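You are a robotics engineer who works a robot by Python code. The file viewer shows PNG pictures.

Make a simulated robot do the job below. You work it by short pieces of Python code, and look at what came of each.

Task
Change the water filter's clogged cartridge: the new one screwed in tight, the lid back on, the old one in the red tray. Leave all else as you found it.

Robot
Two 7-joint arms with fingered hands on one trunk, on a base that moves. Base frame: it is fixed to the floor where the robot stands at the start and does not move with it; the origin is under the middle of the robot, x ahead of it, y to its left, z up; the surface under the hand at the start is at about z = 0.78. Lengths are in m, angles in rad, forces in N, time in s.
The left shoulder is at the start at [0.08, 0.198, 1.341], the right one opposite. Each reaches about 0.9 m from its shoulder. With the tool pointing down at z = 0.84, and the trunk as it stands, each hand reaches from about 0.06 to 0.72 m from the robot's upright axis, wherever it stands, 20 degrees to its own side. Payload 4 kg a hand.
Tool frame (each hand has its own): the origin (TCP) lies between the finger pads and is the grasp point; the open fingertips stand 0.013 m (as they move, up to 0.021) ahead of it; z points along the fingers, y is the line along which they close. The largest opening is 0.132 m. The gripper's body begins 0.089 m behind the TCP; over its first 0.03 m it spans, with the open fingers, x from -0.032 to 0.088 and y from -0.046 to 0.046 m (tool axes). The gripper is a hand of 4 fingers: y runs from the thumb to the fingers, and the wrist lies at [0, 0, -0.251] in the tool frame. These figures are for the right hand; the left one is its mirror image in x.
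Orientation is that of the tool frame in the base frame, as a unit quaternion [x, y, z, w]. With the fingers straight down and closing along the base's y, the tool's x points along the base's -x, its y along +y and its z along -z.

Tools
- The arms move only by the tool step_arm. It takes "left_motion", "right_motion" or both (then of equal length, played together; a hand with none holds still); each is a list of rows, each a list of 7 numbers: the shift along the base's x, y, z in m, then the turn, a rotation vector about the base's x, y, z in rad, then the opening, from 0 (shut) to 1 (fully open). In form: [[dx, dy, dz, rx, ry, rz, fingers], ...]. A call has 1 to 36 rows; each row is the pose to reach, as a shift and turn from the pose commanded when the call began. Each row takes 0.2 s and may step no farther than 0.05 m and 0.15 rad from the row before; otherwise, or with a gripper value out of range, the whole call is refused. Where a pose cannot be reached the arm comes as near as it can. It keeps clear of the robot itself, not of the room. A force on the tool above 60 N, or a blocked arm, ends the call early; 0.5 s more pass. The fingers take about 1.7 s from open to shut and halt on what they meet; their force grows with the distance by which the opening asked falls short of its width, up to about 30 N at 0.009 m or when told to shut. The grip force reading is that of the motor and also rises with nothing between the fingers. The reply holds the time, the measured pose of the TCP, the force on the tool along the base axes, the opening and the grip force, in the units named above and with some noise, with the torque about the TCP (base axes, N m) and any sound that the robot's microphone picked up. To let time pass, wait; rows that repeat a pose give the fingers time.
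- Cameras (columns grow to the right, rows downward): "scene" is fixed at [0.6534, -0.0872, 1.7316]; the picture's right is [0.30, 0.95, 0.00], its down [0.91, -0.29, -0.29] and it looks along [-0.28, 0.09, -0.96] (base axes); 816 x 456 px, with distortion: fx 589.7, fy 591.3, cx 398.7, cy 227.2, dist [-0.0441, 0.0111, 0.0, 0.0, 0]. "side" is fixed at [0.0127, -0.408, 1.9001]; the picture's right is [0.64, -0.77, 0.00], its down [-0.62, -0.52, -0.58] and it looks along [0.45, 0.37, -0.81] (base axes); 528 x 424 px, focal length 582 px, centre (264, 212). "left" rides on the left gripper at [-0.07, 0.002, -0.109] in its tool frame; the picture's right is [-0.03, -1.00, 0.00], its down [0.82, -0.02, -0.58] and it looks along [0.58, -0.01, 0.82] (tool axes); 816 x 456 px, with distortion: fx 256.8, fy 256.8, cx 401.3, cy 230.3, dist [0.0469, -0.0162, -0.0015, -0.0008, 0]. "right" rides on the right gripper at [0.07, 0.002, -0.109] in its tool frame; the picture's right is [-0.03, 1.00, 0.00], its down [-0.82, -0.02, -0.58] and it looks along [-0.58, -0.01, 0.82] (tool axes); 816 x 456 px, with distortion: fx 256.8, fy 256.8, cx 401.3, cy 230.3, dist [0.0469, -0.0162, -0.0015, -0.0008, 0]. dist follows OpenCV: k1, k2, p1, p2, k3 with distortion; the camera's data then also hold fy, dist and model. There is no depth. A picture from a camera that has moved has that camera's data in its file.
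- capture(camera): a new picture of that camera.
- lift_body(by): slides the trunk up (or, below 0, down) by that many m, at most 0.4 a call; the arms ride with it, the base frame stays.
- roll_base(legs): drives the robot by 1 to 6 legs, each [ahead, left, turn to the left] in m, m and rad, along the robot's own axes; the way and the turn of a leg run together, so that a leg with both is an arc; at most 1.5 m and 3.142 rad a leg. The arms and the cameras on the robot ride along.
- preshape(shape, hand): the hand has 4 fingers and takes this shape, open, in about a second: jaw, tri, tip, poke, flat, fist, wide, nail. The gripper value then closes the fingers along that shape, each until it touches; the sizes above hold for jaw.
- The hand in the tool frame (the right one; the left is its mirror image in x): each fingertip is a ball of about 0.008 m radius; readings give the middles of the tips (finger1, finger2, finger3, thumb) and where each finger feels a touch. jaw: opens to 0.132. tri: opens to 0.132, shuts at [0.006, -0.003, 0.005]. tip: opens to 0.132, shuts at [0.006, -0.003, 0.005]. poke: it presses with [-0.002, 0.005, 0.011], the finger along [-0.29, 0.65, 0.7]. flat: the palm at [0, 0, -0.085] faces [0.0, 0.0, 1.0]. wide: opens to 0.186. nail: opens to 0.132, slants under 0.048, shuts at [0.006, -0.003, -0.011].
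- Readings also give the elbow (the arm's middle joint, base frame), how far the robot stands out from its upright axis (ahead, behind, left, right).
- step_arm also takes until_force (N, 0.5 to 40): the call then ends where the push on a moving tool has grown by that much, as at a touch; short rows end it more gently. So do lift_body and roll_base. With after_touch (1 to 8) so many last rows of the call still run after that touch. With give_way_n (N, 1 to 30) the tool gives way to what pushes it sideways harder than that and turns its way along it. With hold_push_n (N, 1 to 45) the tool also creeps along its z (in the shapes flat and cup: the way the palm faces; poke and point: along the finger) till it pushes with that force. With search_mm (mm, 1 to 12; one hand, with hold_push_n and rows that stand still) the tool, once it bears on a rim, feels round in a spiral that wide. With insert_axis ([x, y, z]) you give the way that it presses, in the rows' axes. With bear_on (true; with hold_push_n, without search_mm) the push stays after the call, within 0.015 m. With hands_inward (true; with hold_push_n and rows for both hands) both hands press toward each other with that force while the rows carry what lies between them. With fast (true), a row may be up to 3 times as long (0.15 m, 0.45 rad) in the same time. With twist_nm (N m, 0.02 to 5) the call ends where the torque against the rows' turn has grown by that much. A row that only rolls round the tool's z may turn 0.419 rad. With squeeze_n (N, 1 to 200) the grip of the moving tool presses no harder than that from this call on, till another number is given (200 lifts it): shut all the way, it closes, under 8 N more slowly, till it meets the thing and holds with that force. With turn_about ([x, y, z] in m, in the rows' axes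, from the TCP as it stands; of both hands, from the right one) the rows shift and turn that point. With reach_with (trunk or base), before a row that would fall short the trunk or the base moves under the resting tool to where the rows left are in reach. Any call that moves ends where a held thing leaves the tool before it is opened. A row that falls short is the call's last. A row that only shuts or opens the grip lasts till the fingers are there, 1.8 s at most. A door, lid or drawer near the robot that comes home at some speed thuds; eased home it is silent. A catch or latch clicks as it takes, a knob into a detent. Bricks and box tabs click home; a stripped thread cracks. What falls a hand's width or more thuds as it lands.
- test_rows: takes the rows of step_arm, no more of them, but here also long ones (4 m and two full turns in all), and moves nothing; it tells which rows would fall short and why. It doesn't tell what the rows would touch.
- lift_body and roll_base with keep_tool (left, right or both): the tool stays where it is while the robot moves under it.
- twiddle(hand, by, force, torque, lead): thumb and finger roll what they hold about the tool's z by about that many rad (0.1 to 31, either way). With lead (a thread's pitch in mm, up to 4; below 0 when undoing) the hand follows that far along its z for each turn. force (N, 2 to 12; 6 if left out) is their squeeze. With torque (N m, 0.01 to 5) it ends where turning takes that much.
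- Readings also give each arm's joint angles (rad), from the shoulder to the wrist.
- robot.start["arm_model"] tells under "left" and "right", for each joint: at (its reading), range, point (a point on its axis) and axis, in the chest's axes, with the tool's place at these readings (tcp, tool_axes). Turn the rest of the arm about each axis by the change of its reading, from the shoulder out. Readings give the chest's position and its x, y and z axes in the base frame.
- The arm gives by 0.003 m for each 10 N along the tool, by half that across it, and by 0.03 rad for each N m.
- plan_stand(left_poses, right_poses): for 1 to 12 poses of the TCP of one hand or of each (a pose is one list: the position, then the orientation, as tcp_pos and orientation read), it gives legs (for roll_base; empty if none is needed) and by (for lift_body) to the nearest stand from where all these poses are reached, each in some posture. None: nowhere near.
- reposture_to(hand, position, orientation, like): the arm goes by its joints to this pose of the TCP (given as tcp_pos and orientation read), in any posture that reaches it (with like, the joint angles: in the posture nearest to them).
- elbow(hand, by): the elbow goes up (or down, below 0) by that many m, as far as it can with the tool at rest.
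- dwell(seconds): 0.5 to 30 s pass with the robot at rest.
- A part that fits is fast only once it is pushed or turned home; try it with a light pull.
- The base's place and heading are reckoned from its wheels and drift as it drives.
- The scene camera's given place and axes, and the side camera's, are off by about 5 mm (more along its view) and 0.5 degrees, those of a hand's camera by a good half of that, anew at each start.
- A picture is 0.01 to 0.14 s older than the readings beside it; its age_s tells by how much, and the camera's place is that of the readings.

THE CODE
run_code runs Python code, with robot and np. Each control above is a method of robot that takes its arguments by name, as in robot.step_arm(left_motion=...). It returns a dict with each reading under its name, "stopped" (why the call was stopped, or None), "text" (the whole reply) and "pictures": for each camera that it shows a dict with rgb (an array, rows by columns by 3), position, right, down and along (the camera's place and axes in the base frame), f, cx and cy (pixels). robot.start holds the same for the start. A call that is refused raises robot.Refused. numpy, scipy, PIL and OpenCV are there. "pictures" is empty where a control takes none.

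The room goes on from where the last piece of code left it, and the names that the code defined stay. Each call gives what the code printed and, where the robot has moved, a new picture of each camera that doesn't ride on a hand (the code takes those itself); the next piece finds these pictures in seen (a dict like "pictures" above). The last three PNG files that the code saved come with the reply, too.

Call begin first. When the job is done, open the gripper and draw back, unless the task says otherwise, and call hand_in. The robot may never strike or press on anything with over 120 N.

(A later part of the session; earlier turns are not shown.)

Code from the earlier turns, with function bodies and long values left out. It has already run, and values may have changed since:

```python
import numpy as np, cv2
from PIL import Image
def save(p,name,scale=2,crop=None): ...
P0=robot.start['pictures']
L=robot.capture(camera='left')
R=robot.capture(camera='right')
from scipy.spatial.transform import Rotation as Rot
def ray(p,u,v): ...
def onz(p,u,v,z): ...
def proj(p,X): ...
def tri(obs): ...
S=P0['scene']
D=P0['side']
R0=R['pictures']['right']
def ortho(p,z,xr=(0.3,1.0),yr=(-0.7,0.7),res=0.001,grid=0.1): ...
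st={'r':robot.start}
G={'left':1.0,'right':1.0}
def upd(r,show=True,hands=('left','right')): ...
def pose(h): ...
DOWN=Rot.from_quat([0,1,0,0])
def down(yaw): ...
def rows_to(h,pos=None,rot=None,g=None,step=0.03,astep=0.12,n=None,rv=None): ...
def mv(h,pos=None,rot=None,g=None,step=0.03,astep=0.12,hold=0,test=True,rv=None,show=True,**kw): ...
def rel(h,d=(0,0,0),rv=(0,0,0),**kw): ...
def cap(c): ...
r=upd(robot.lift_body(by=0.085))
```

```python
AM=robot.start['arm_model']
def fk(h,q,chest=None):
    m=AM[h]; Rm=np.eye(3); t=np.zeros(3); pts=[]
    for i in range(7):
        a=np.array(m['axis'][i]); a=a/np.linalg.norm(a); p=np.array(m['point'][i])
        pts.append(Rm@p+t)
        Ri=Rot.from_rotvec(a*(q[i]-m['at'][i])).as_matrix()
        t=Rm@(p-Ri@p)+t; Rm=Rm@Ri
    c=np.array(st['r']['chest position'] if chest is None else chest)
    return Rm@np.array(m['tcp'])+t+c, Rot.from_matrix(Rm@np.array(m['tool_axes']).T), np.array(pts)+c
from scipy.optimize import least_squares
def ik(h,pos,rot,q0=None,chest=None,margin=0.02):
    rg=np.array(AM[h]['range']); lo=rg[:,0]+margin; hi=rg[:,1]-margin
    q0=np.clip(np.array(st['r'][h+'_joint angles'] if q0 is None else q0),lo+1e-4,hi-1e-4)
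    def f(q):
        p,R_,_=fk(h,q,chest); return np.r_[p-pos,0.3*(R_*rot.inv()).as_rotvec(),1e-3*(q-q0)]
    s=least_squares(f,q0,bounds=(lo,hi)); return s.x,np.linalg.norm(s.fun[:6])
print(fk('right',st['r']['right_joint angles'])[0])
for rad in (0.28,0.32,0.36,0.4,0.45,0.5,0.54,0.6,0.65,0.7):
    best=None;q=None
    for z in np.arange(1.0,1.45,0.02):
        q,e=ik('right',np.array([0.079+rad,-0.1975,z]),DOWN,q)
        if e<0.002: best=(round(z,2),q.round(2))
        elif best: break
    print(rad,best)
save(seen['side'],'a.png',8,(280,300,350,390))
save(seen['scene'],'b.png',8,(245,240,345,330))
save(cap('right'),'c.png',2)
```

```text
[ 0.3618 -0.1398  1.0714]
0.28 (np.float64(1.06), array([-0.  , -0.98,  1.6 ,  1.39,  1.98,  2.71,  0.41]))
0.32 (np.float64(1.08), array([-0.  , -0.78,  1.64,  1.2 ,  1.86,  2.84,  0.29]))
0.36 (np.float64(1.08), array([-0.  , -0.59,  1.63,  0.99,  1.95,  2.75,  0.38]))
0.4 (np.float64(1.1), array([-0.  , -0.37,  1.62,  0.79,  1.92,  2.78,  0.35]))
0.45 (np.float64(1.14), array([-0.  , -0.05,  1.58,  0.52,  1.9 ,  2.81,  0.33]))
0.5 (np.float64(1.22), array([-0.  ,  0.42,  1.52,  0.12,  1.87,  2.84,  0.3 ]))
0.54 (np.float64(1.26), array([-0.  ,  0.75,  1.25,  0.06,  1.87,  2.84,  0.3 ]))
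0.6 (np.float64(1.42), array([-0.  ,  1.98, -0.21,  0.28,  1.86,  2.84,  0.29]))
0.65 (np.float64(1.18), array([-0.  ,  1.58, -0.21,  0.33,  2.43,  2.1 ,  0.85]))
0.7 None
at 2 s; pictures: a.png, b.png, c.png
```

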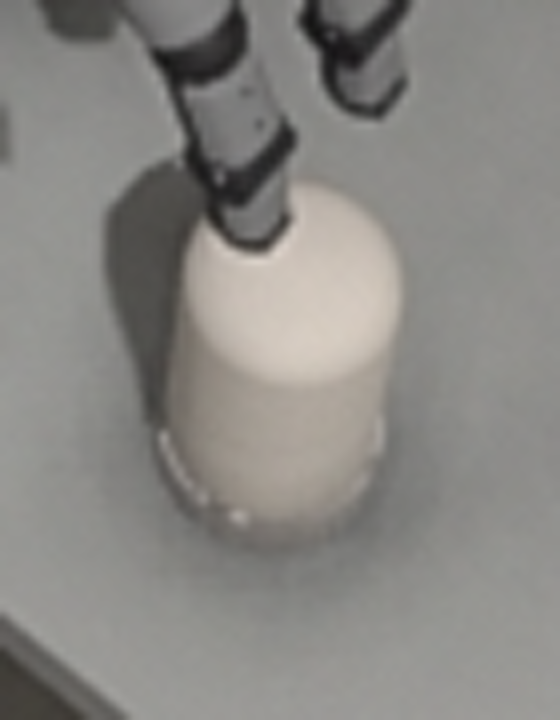

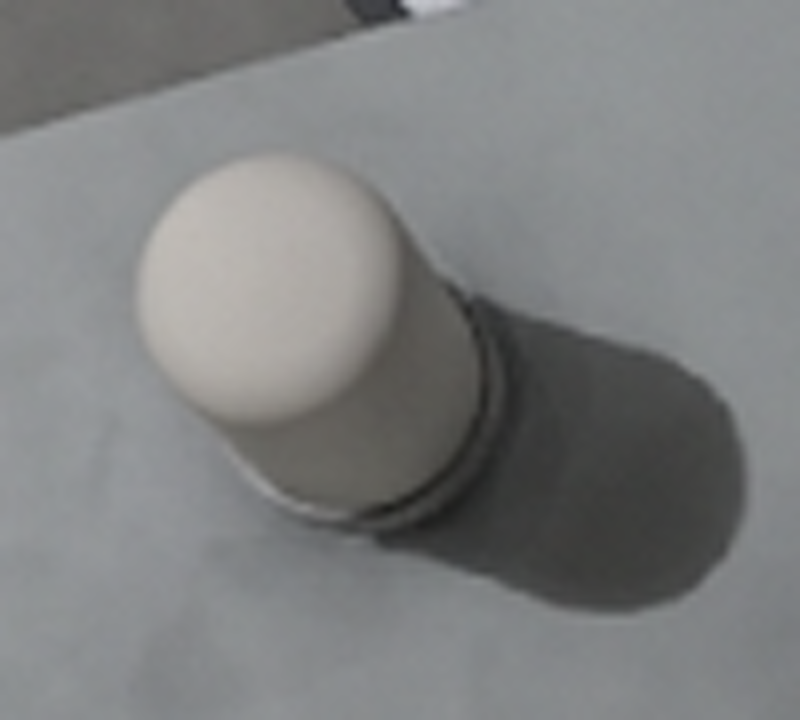

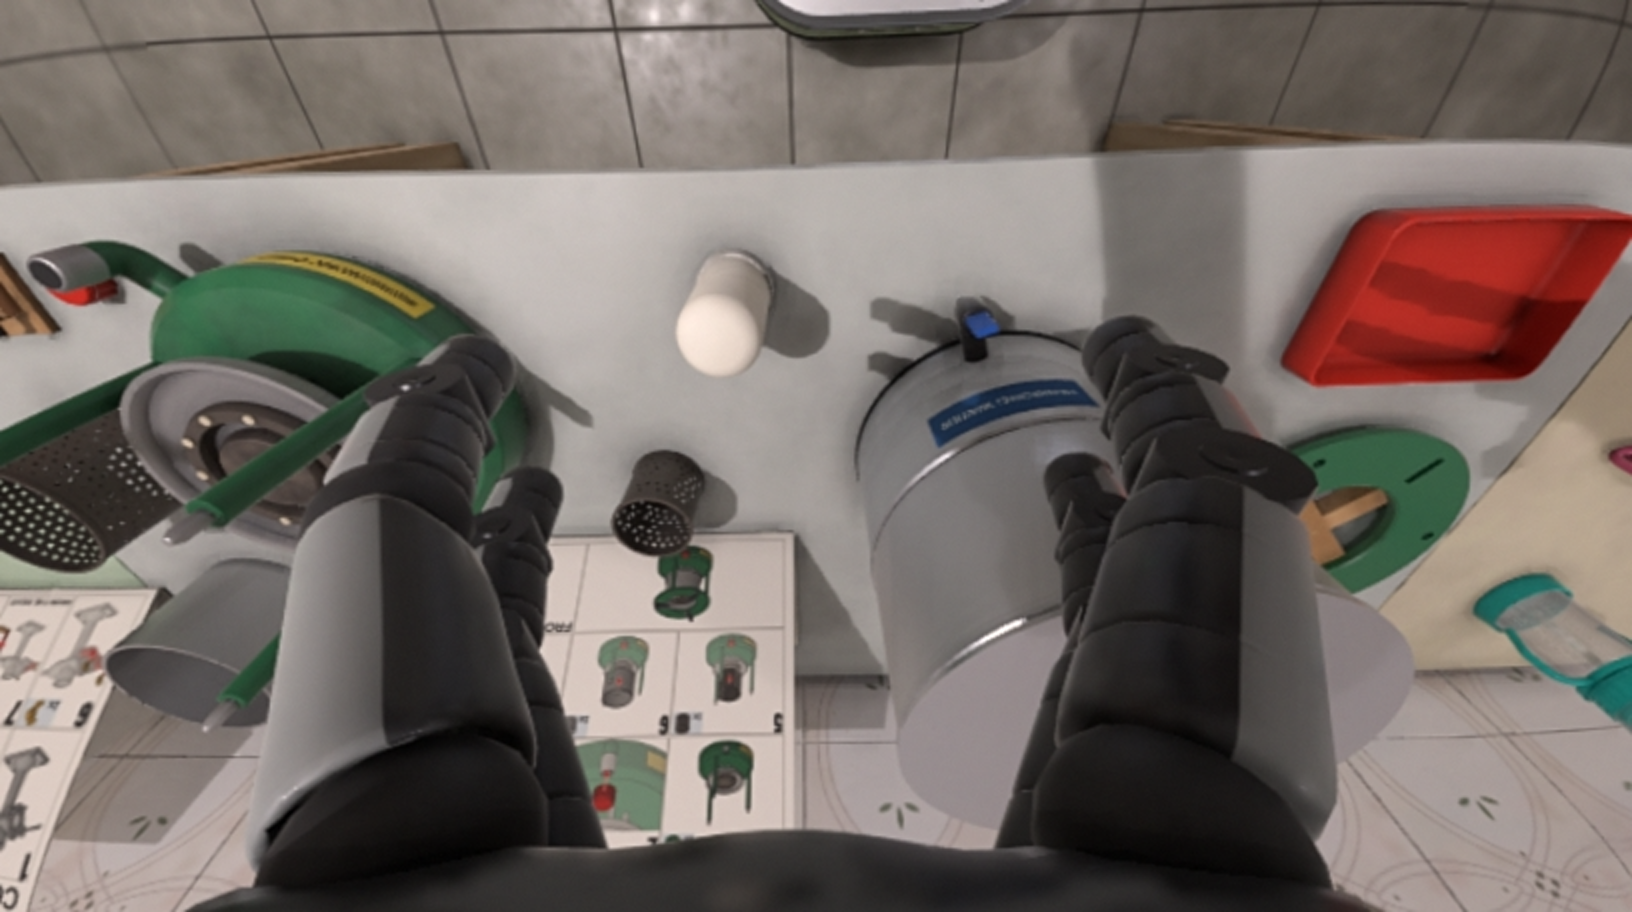

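```python
mv('right',[0.60,-0.21,1.16],DOWN)
mv('right',[0.578,-0.05,1.16],DOWN)
K1=cap('right')
mv('right',[0.578,0.013,1.16],DOWN)
K2=cap('right')
save(K1,'a.png',2);save(K2,'b.png',2)
```

```text
t 4.4 stopped: None
  right p [0.5993, -0.211, 1.1618] q [0.0, 1.0, 0.001, -0.001] F [-0.4, 0.5, 0.3] M [0.0, 0.01, -0.01] gap 0.132 gf 0.1 
    j [0.026, 0.36, 1.264, 0.377, 2.021, 2.669, 0.424]
   * right joints allow a turn about the tool's z of: [2.618, -3.491]
t 6.8 stopped: None
  right p [0.5767, -0.0503, 1.1601] q [0.0, 1.0, -0.003, 0.003] F [-0.5, -0.3, 0.1] M [0.02, 0.01, 0.04] gap 0.132 gf 0.1 
    j [-0.291, 0.342, 1.272, 0.387, 2.021, 2.658, 0.747]
   * right joints allow a turn about the tool's z of: [2.443, -3.84]
t 7.8 stopped: None
  right p [0.5799, 0.0128, 1.1599] q [0.0, 1.0, 0.0, -0.002] F [-0.4, 0.0, -0.1] M [0.02, 0.02, 0.0] gap 0.132 gf 0.0 
    j [-0.398, 0.485, 1.114, 0.375, 2.077, 2.604, 0.904]
   * right joints allow a turn about the tool's z of: [2.269, -4.014]
at 8 s; pictures: scene, side, a.png, b.png
```

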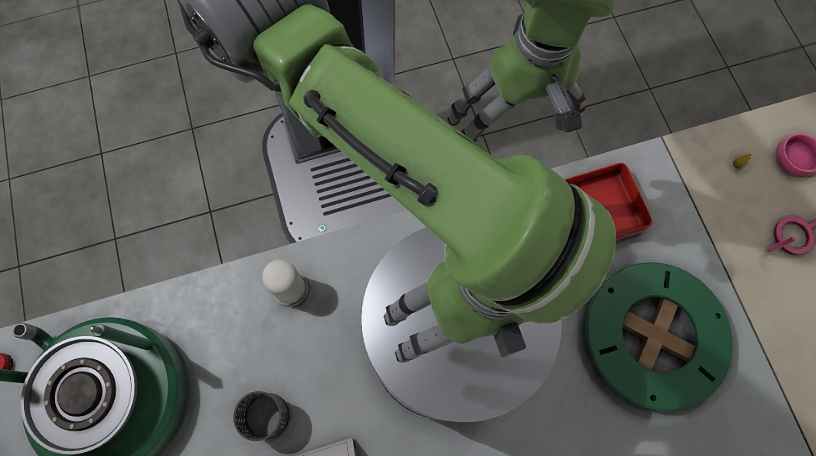

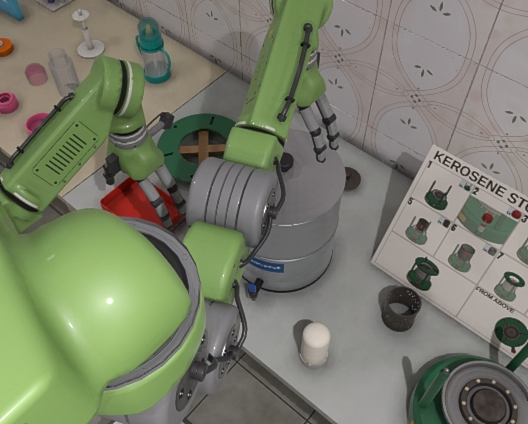

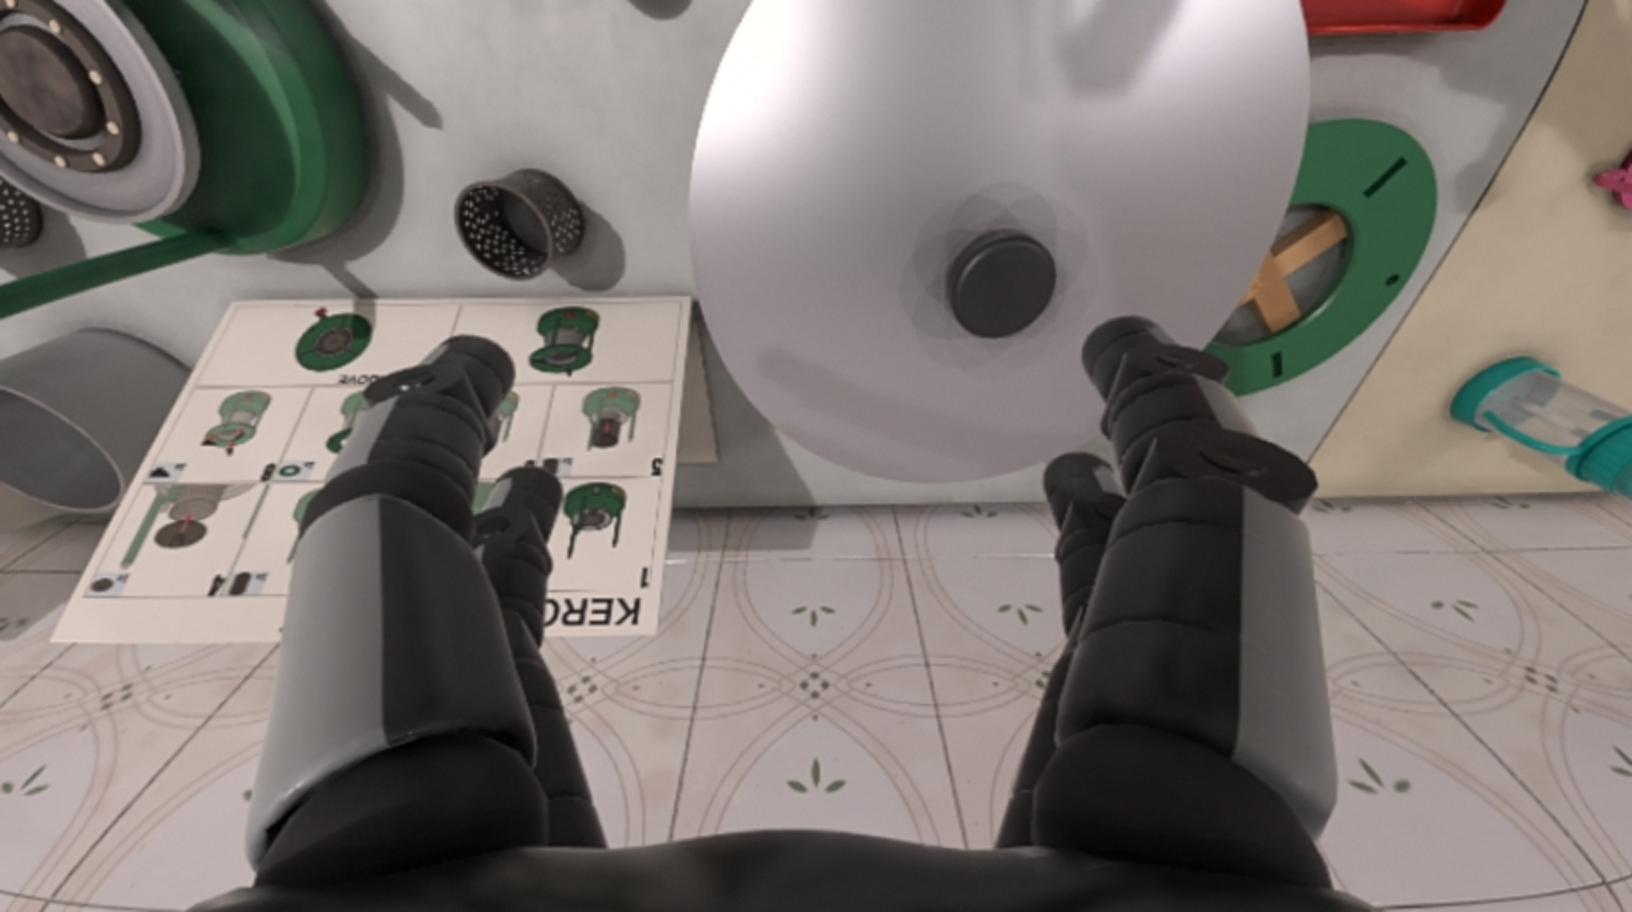

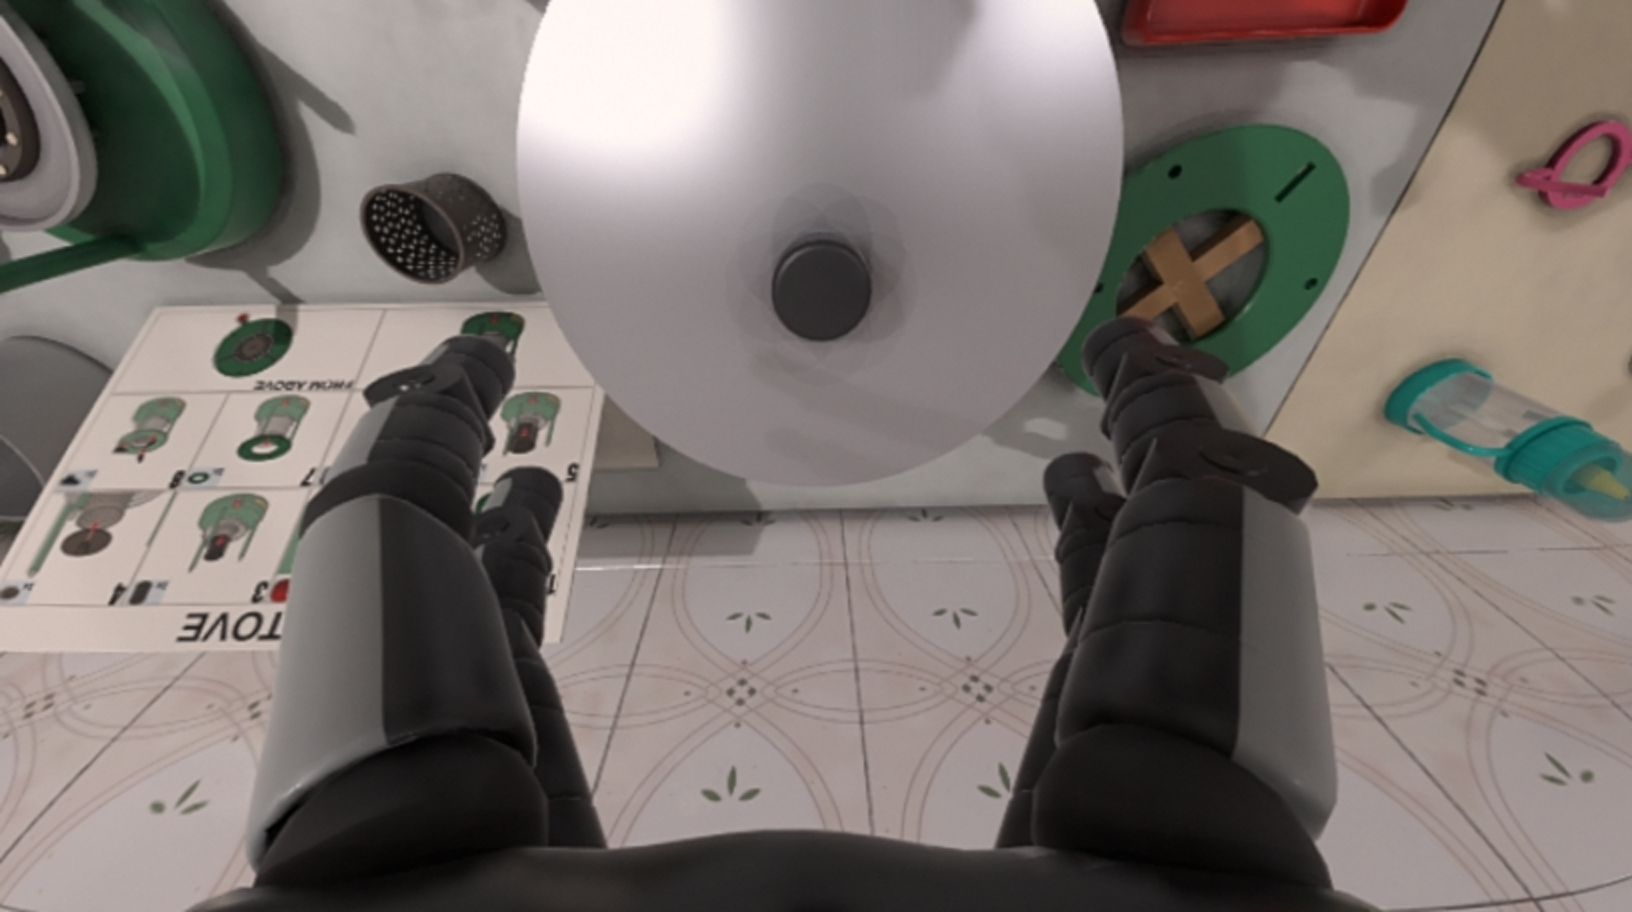

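```python
mv('right',[0.578,0.013,1.16],down(np.pi/2),hold=1)
K3=cap('right')
mv('right',[0.578,0.013,1.16],down(np.pi-0.01),hold=1)
K4=cap('right')
def blob(p,u,v,thr=90,r=45):
    g=p['rgb'].astype(float).mean(2)
    m=(g<thr).astype(np.uint8); n,lab=cv2.connectedComponents(m)
    k=lab[int(v),int(u)]; ys,xs=np.nonzero(lab==k)
    return xs.mean(),ys.mean(),xs.min(),xs.max(),ys.min(),ys.max()
for K in (K1,K2,K3,K4):
    uv=proj(K,[0.578,0.014,1.08])[0]; print(uv,blob(K,*uv))
ims=[]
for K in (K1,K2,K3,K4):
    u,v=proj(K,[0.578,0.014,1.08])[0].astype(int)
    ims.append(cv2.resize(np.ascontiguousarray(K['rgb'][v-50:v+50,u-50:u+50]),None,fx=4,fy=4,interpolation=cv2.INTER_CUBIC))
Image.fromarray(np.hstack(ims)).save('a.png'); save(K4,'b.png',2)
```

```text
t 11.2 stopped: None
  right p [0.5773, 0.0148, 1.1599] q [0.708, -0.706, -0.001, 0.0] F [0.5, 0.0, -0.3] M [0.02, 0.01, -0.02] gap 0.132 gf 0.1 
    j [-0.401, 0.499, 1.237, 0.188, 2.162, 2.494, -0.579]
   * right joints allow a turn about the tool's z of: [3.84, -2.443]
t 14.8 stopped: None
  right p [0.5772, 0.0109, 1.1588] q [1.0, -0.008, -0.001, 0.0] F [-1.0, 0.3, 0.8] M [-0.03, 0.0, -0.03] gap 0.132 gf 0.0 
    j [-0.398, 0.503, 1.25, 0.176, 2.157, 2.501, -2.142]
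   * right joints allow a turn about the tool's z of: [5.411, -0.873]
[486.2509 160.26  ] (np.float64(498.9277934651069), np.float64(140.6534893102057), np.int64(472), np.int64(527), np.int64(114), np.int64(168))
[399.4641 160.4768] (np.float64(412.725131952903), np.float64(142.45919610231425), np.int64(385), np.int64(443), np.int64(116), np.int64(170))
[400.3302 158.9113] (np.float64(410.96039603960395), np.float64(168.2569046378322), np.int64(385), np.int64(436), np.int64(144), np.int64(193))
[400.766  159.8291] (np.float64(386.161), np.float64(168.8115), np.int64(365), np.int64(410), np.int64(133), np.int64(197))
at 15 s; pictures: scene, side, a.png, b.png
```

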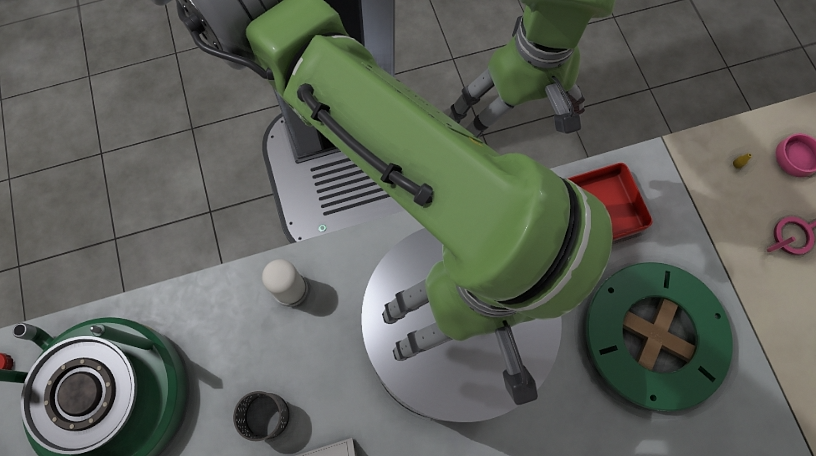

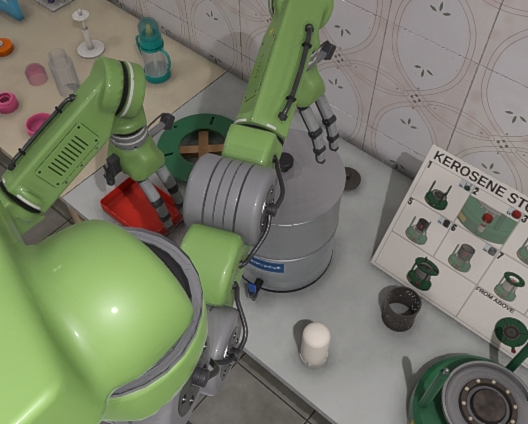

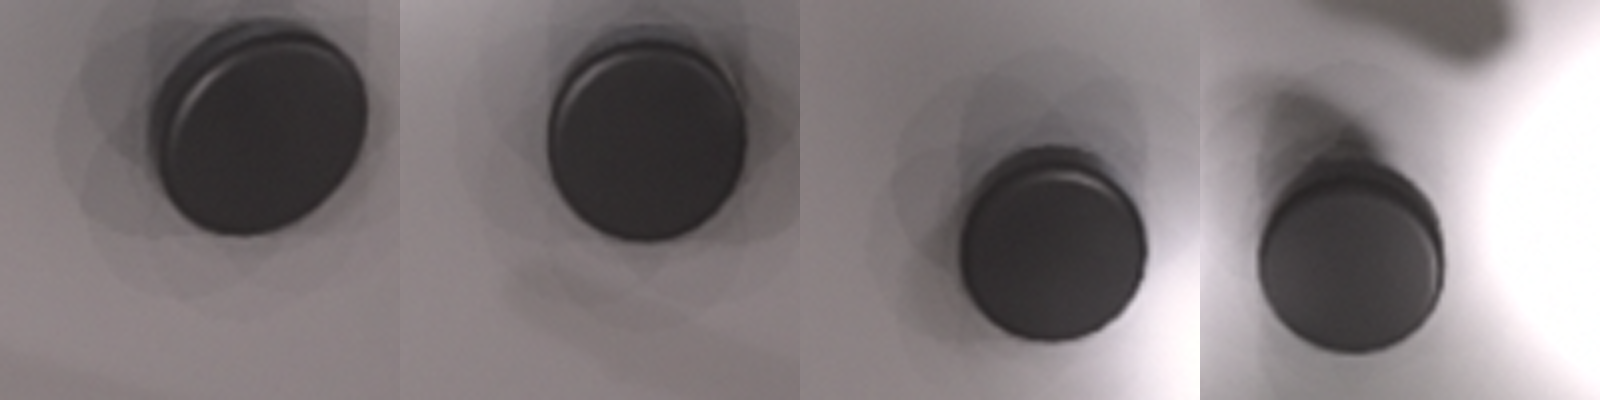

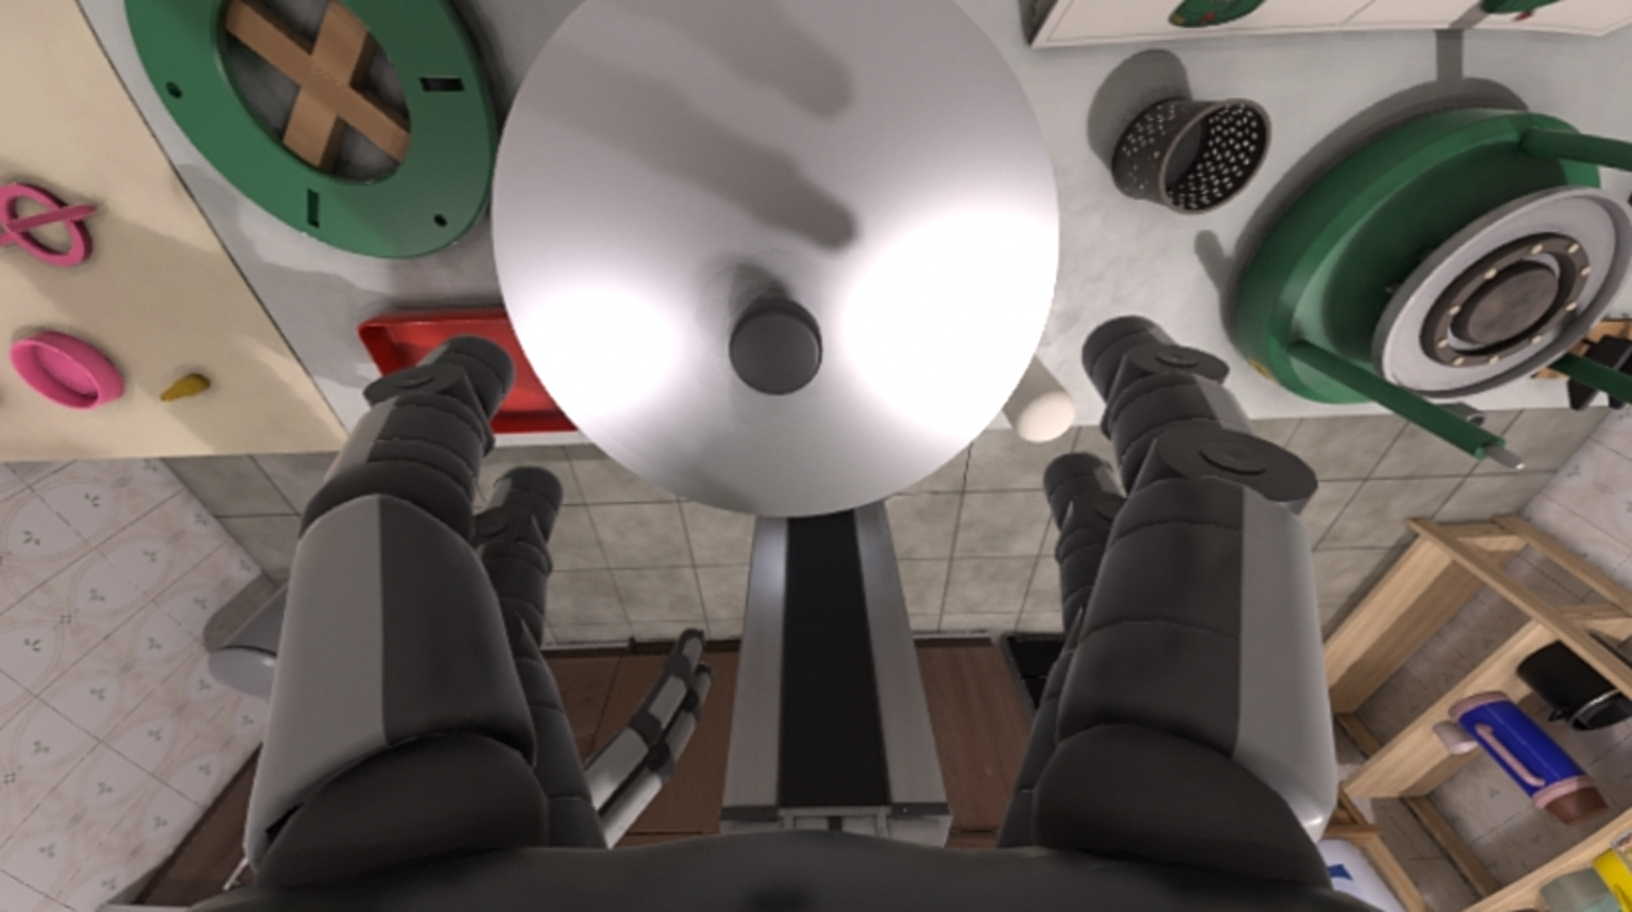

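```python
from scipy.ndimage import map_coordinates, gaussian_filter
print(tri([(K1,502.1,143.4),(K2,410.6,146.1),(K3,413.1,171.4),(K4,387.6,175.6)]))
def circ(c,r,n=120,a0=0,a1=2*np.pi):
    a=np.linspace(a0,a1,n,endpoint=False); return np.stack([c[0]+r*np.cos(a),c[1]+r*np.sin(a),np.full(n,c[2])],1)
def edgepts(p,c,r,w=6,n=120,minc=4,sign=0):
    im=gaussian_filter(p['rgb'].astype(float),(0.7,0.7,0))
    A=proj(p,circ(c,r,n)); T=np.roll(A,-1,0)-np.roll(A,1,0); N=np.stack([T[:,1],-T[:,0]],1); N/=np.linalg.norm(N,axis=1)[:,None]
    if np.mean(np.sum(N*(A-A.mean(0)),1))<0: N=-N
    out=[]; s=np.arange(-w,w+.01,0.25); H,W=im.shape[:2]
    for a,nn in zip(A,N):
        pts=a+s[:,None]*nn
        if pts[:,0].min()<1 or pts[:,1].min()<1 or pts[:,0].max()>W-2 or pts[:,1].max()>H-2: continue
        v=np.stack([map_coordinates(im[...,k],[pts[:,1],pts[:,0]],order=1) for k in range(3)],1)
        gr=np.gradient(v,0.25,axis=0)
        g=np.linalg.norm(gr,axis=1)/1.732 if sign==0 else sign*gr.mean(1)
        g=gaussian_filter(g,1.5)
        i=np.argmax(g)
        if g[i]>minc and 0<i<len(s)-1: out.append(pts[i])
    return np.array(out)
def fitcirc(views,c,r,ws=(10,5,3),fixz=False,fixr=False,**kw):
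    x=np.r_[c,r].astype(float)
    for w in ws:
        E=[edgepts(p,x[:3],x[3],w,**kw) for p in views]
        RS=[[ray(p,*e) for e in Ei] for p,Ei in zip(views,E)]
        O=np.array([o for rs in RS for o,d in rs]); Dd=np.array([d for rs in RS for o,d in rs])
        x0=x.copy()
        def f(x):
            X=O+Dd*((x[2]-O[:,2])/Dd[:,2])[:,None]
            return np.r_[np.linalg.norm(X[:,:2]-x[:2],axis=1)-x[3],(x[2]-x0[2])*(100 if fixz else 0),(x[3]-x0[3])*(100 if fixr else 0)]
        s=least_squares(f,x,loss='soft_l1',f_scale=0.0007); x=s.x
    return x,np.median(np.abs(s.fun)),len(O)
def draw(p,curves,scale=2,crop=None):
    im=cv2.resize(np.ascontiguousarray(p['rgb']),None,fx=scale,fy=scale,interpolation=cv2.INTER_CUBIC)
    cols=[(0,255,0),(255,0,0),(0,200,255),(255,255,0),(255,0,255)]
    for i,C in enumerate(curves):
        for u,v in (proj(p,C)+0.5)*scale-0.5:
            if abs(u)<1e4 and abs(v)<1e4: cv2.circle(im,(int(round(u)),int(round(v))),1,cols[i%5],-1)
    if crop is not None:
        x0,y0,x1,y1=[int(a*scale) for a in crop]; im=im[y0:y1,x0:x1]
    return im
lid,e,n=fitcirc([K1,K2,K3,K4],[0.569,0.023,1.055],0.117); print(lid,e,n)
for K in (K1,K2,K3,K4,S): print(fitcirc([K],lid[:3],lid[3],fixz=True))
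Image.fromarray(np.vstack([np.hstack([draw(K,[circ(lid[:3],lid[3])],1) for K in KK]) for KK in ((K1,K2),(K3,K4))])).save('a.png')
```

```text
(array([0.567 , 0.0235, 1.0807]), [0.0013, 0.0012, 0.0015, 0.0014])
[0.5671 0.0232 1.0407 0.1202] 0.0010895070216368208 311
(array([0.5664, 0.0223, 1.0407, 0.1194]), np.float64(9.125886304367503e-05), 73)
(array([0.5674, 0.0219, 1.0407, 0.1196]), np.float64(7.725250580003368e-05), 80)
(array([0.5687, 0.0244, 1.0407, 0.12  ]), np.float64(0.00012477795782032258), 84)
(array([0.5657, 0.0252, 1.0407, 0.12  ]), np.float64(0.00023233527660869446), 93)
(array([0.5782, 0.0131, 1.0407, 0.1174]), np.float64(4.0227844952063496e-05), 112)
at 15 s; pictures: a.png
```

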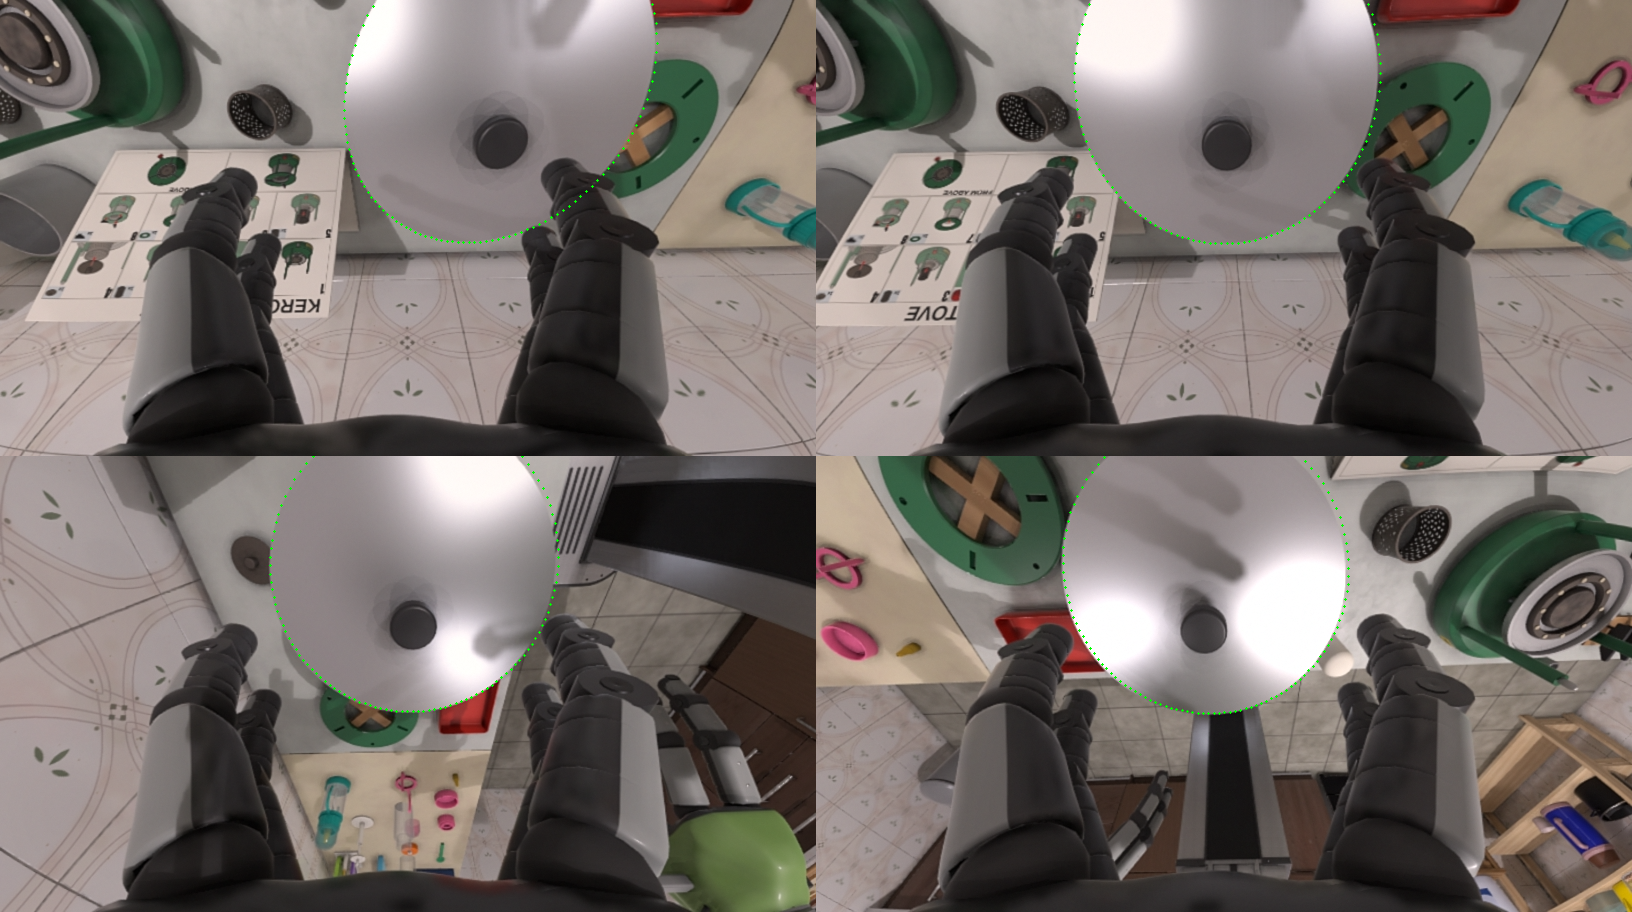

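```python
FC=np.array([0.567,0.0235])
mv('right',[*FC,1.13],down(np.pi/2),g=0.4,hold=1)
r=mv('right',[*FC,1.11],down(0),hold=3)
print(r['right_fingertips'])
K5=cap('right'); print(fitcirc([K5],lid[:3],lid[3],fixz=True))
save(K5,'a.png',2)
```

```text
t 17.8 stopped: None
  right p [0.5682, 0.0216, 1.1308] q [0.708, -0.707, 0.003, 0.003] F [0.2, 0.0, 0.0] M [-0.01, 0.01, -0.01] gap 0.053 gf 0.0 
    j [-0.428, 0.426, 1.045, 0.513, 2.042, 2.634, -0.67]
   * right joints allow a turn about the tool's z of: [3.84, -2.443]
t 21.2 stopped: None
  right p [0.5644, 0.026, 1.1087] q [0.0, 1.0, 0.0, 0.001] F [-0.7, 0.3, -0.4] M [0.0, 0.0, -0.01] gap 0.053 gf 0.1 
    j [-0.433, 0.408, 0.908, 0.67, 2.059, 2.621, 0.922]
   * left_mean force: [0.33, 0.04, 0.11]
   * right_mean force: [-0.01, 0.08, 0.26]
   * right joints allow a turn about the tool's z of: [2.269, -4.189]
[[0.0178, 0.0337, 0.0047], [-0.0183, 0.0344, 0.0049], [-0.0175, -0.0339, 0.0049], [0.0185, -0.0336, 0.0053]]
(array([0.5672, 0.0208, 1.0407, 0.1201]), np.float64(0.00016746102470850677), 65)
at 21 s; pictures: scene, side, a.png
```

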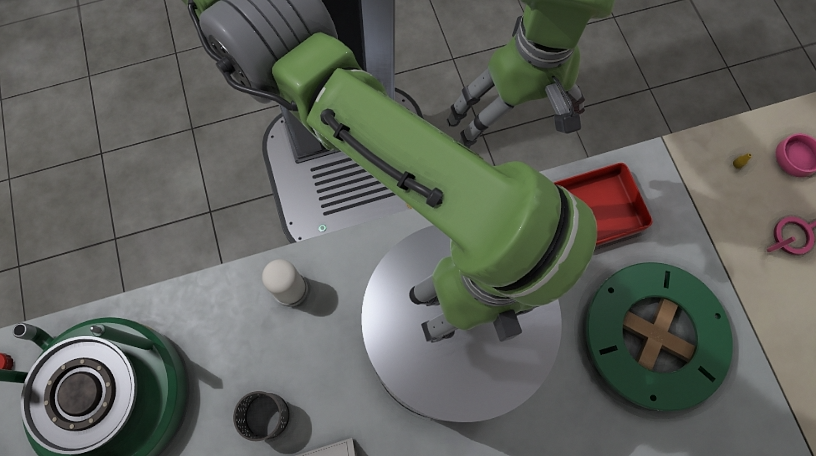

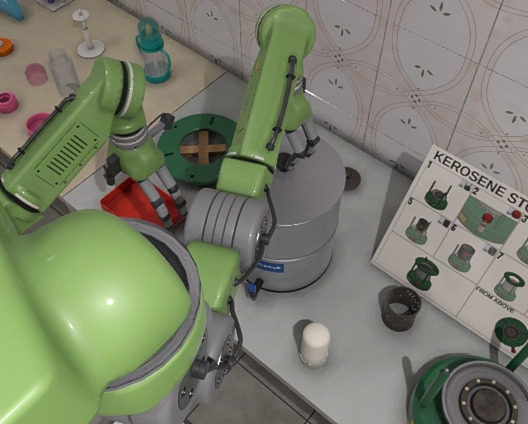

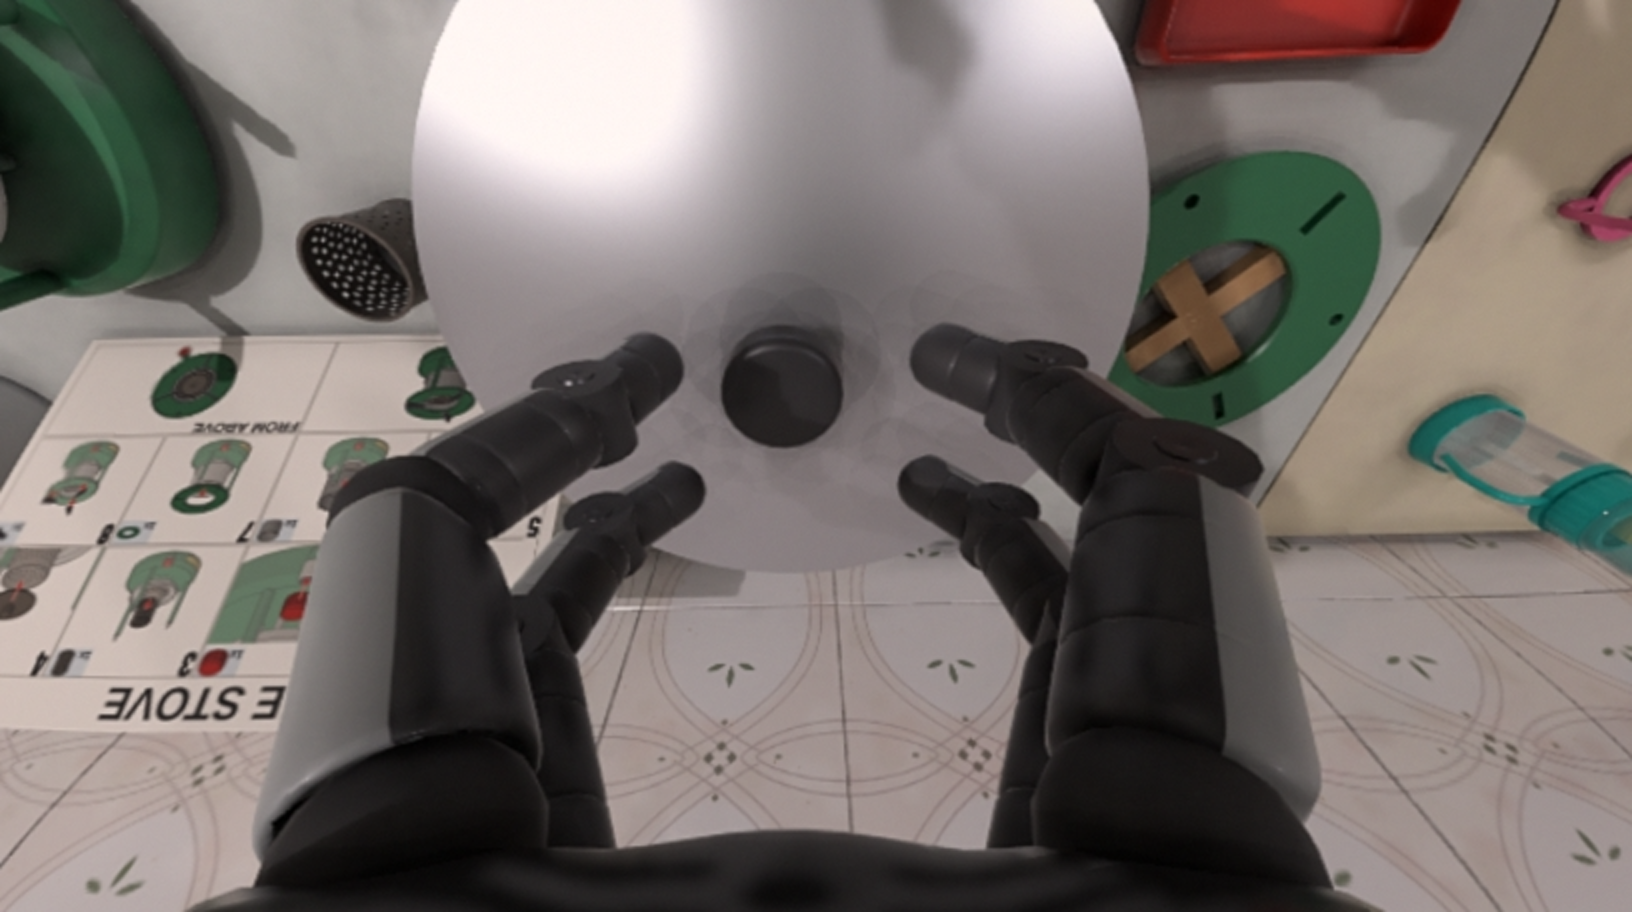

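```python
CMD={h:pose(h) for h in ('left','right')}
def sync(h): CMD[h]=pose(h)
def rows_to(h,pos=None,rot=None,g=None,step=0.03,astep=0.12,n=None,rv=None):
    p,q=CMD[h]
    d=np.zeros(3) if pos is None else np.array(pos,float)-p
    if rv is None: rv=np.zeros(3) if rot is None else (rot*q.inv()).as_rotvec()
    rv=np.array(rv,float)
    if n is None: n=max(1,int(np.ceil(max(np.linalg.norm(d)/step,np.linalg.norm(rv)/astep))))
    gg=G[h] if g is None else g
    return [list(map(float,np.r_[d*(i+1)/n,rv*(i+1)/n,gg])) for i in range(n)]
def play(h,rows,test=True,show=True,**kw):
    if test:
        t=robot.test_rows(**{h+'_motion':rows})['text']
        if 'every row is in reach' not in t: print('NOT MOVED',t); raise RuntimeError('reach')
    r=upd(robot.step_arm(**{h+'_motion':rows},**kw),show,(h,))
    G[h]=rows[-1][6]
    if r['stopped'] or 'hold_push_n' in kw or 'give_way_n' in kw: sync(h)
    else:
        p,q=CMD[h]; CMD[h]=(p+np.array(rows[-1][:3]),Rot.from_rotvec(rows[-1][3:6])*q)
    return r
def mv(h,pos=None,rot=None,g=None,step=0.03,astep=0.12,hold=0,rv=None,**kw):
    rows=rows_to(h,pos,rot,g,step,astep,rv=rv); rows+= [rows[-1]]*hold
    return play(h,rows,**kw)
def rel(h,d=(0,0,0),rv=(0,0,0),**kw):
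    return mv(h,CMD[h][0]+np.array(d),rv=rv,**kw)
def trim(h,pos,rot=None,**kw):
    # correct the remaining measured error
    p,q=pose(h); e=np.array(pos)-p
    rv=np.zeros(3) if rot is None else (rot*q.inv()).as_rotvec()
    r=rel(h,e,rv,hold=2,**kw); CMD[h]=(np.array(pos,float),CMD[h][1] if rot is None else rot); return r
mv('right',[*FC,1.095],down(0),hold=2)
r=mv('right',[*FC,1.06],step=0.003,until_force=3)
print(r['text'])
save(cap('right'),'a.png',2)
```

```text
t 22.5 stopped: None
  right p [0.5687, 0.0237, 1.0962] q [-0.001, 1.0, 0.0, 0.001] F [-0.1, -0.1, -0.3] M [0.02, -0.05, -0.04] gap 0.053 gf 0.0 
    j [-0.426, 0.41, 0.859, 0.702, 2.091, 2.581, 0.946]
   * left_mean force: [-0.11, 0.09, -0.14]
   * right_mean force: [0.04, 0.29, -0.34]
   * right joints allow a turn about the tool's z of: [2.269, -4.189]
t 25.4 stopped: stopped in row 12 (right hand): the force on the tool changed by as much as was asked; the commanded pose now lies on the row's line, as far along as the tool got
  right p [0.5701, 0.0241, 1.0706] q [-0.001, 1.0, 0.0, 0.001] F [-1.2, -0.5, 0.3] M [0.0, 0.01, 0.0] gap 0.0532 gf 0.0 
    j [-0.426, 0.41, 0.768, 0.756, 2.152, 2.505, 1.007]
   * right joints allow a turn about the tool's z of: [2.269, -4.189]
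   * stopped in row 12 (right hand): the force on the tool changed by as much as was asked; the commanded pose now lies on the row's line, as far along as the tool got
time: 25.4
left_tcp_pos: [0.3542, 0.1635, 1.0726]
left_orientation: [0.0, 1.0, 0.0, -0.001]
left_wrist_force: [0.4, 0.6, -0.5]
left_moment: [-0.02, 0.01, 0.02]
left_finger_gap: 0.1319
left_grip_force: 0.0
left_shape: jaw
left_fingertips: [[-0.0182, 0.0745, 0.0051], [0.0184, 0.0738, 0.0055], [0.0182, -0.0741, 0.0048], [-0.0176, -0.0742, 0.0051]]
left_joint angles: [-0.126, -1.016, 1.62, 1.414, 1.979, 2.716, -2.608]
left_elbow: [0.0612, 0.2011, 1.2288]
right_tcp_pos: [0.5701, 0.0241, 1.0706]
right_orientation: [-0.001, 1.0, 0.0, 0.001]
right_wrist_force: [-1.2, -0.5, 0.3]
right_moment: [0.0, 0.01, 0.0]
right_finger_gap: 0.0532
right_grip_force: 0.0
right_shape: jaw
right_fingertips: [[0.0178, 0.0337, 0.0047], [-0.0183, 0.0344, 0.0049], [-0.0176, -0.0347, 0.0045], [0.0185, -0.0336, 0.0053]]
right_joint angles: [-0.426, 0.41, 0.768, 0.756, 2.152, 2.505, 1.007]
right_elbow: [0.2931, -0.0991, 1.2469]
right joints allow a turn about the tool's z of: [2.269, -4.189]
trunk travel left (down, up): [-0.843, -0.003]
robot x, y, heading: [-0.001, -0.0008, 0.001]
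stands out: [0.628, 0.275, 0.275, 0.287]
chest position: [0.0037, 0.0006, 1.4326]
chest axes: [[1.0, 0.0, -0.0025], [0.0, 1.0, -0.0007], [0.0025, 0.0007, 1.0]]
stopped in row 12 (right hand): the force on the tool changed by as much as was asked; the commanded pose now lies on the row's line, as far along as the tool got
at 25 s; pictures: scene, side, a.png
```

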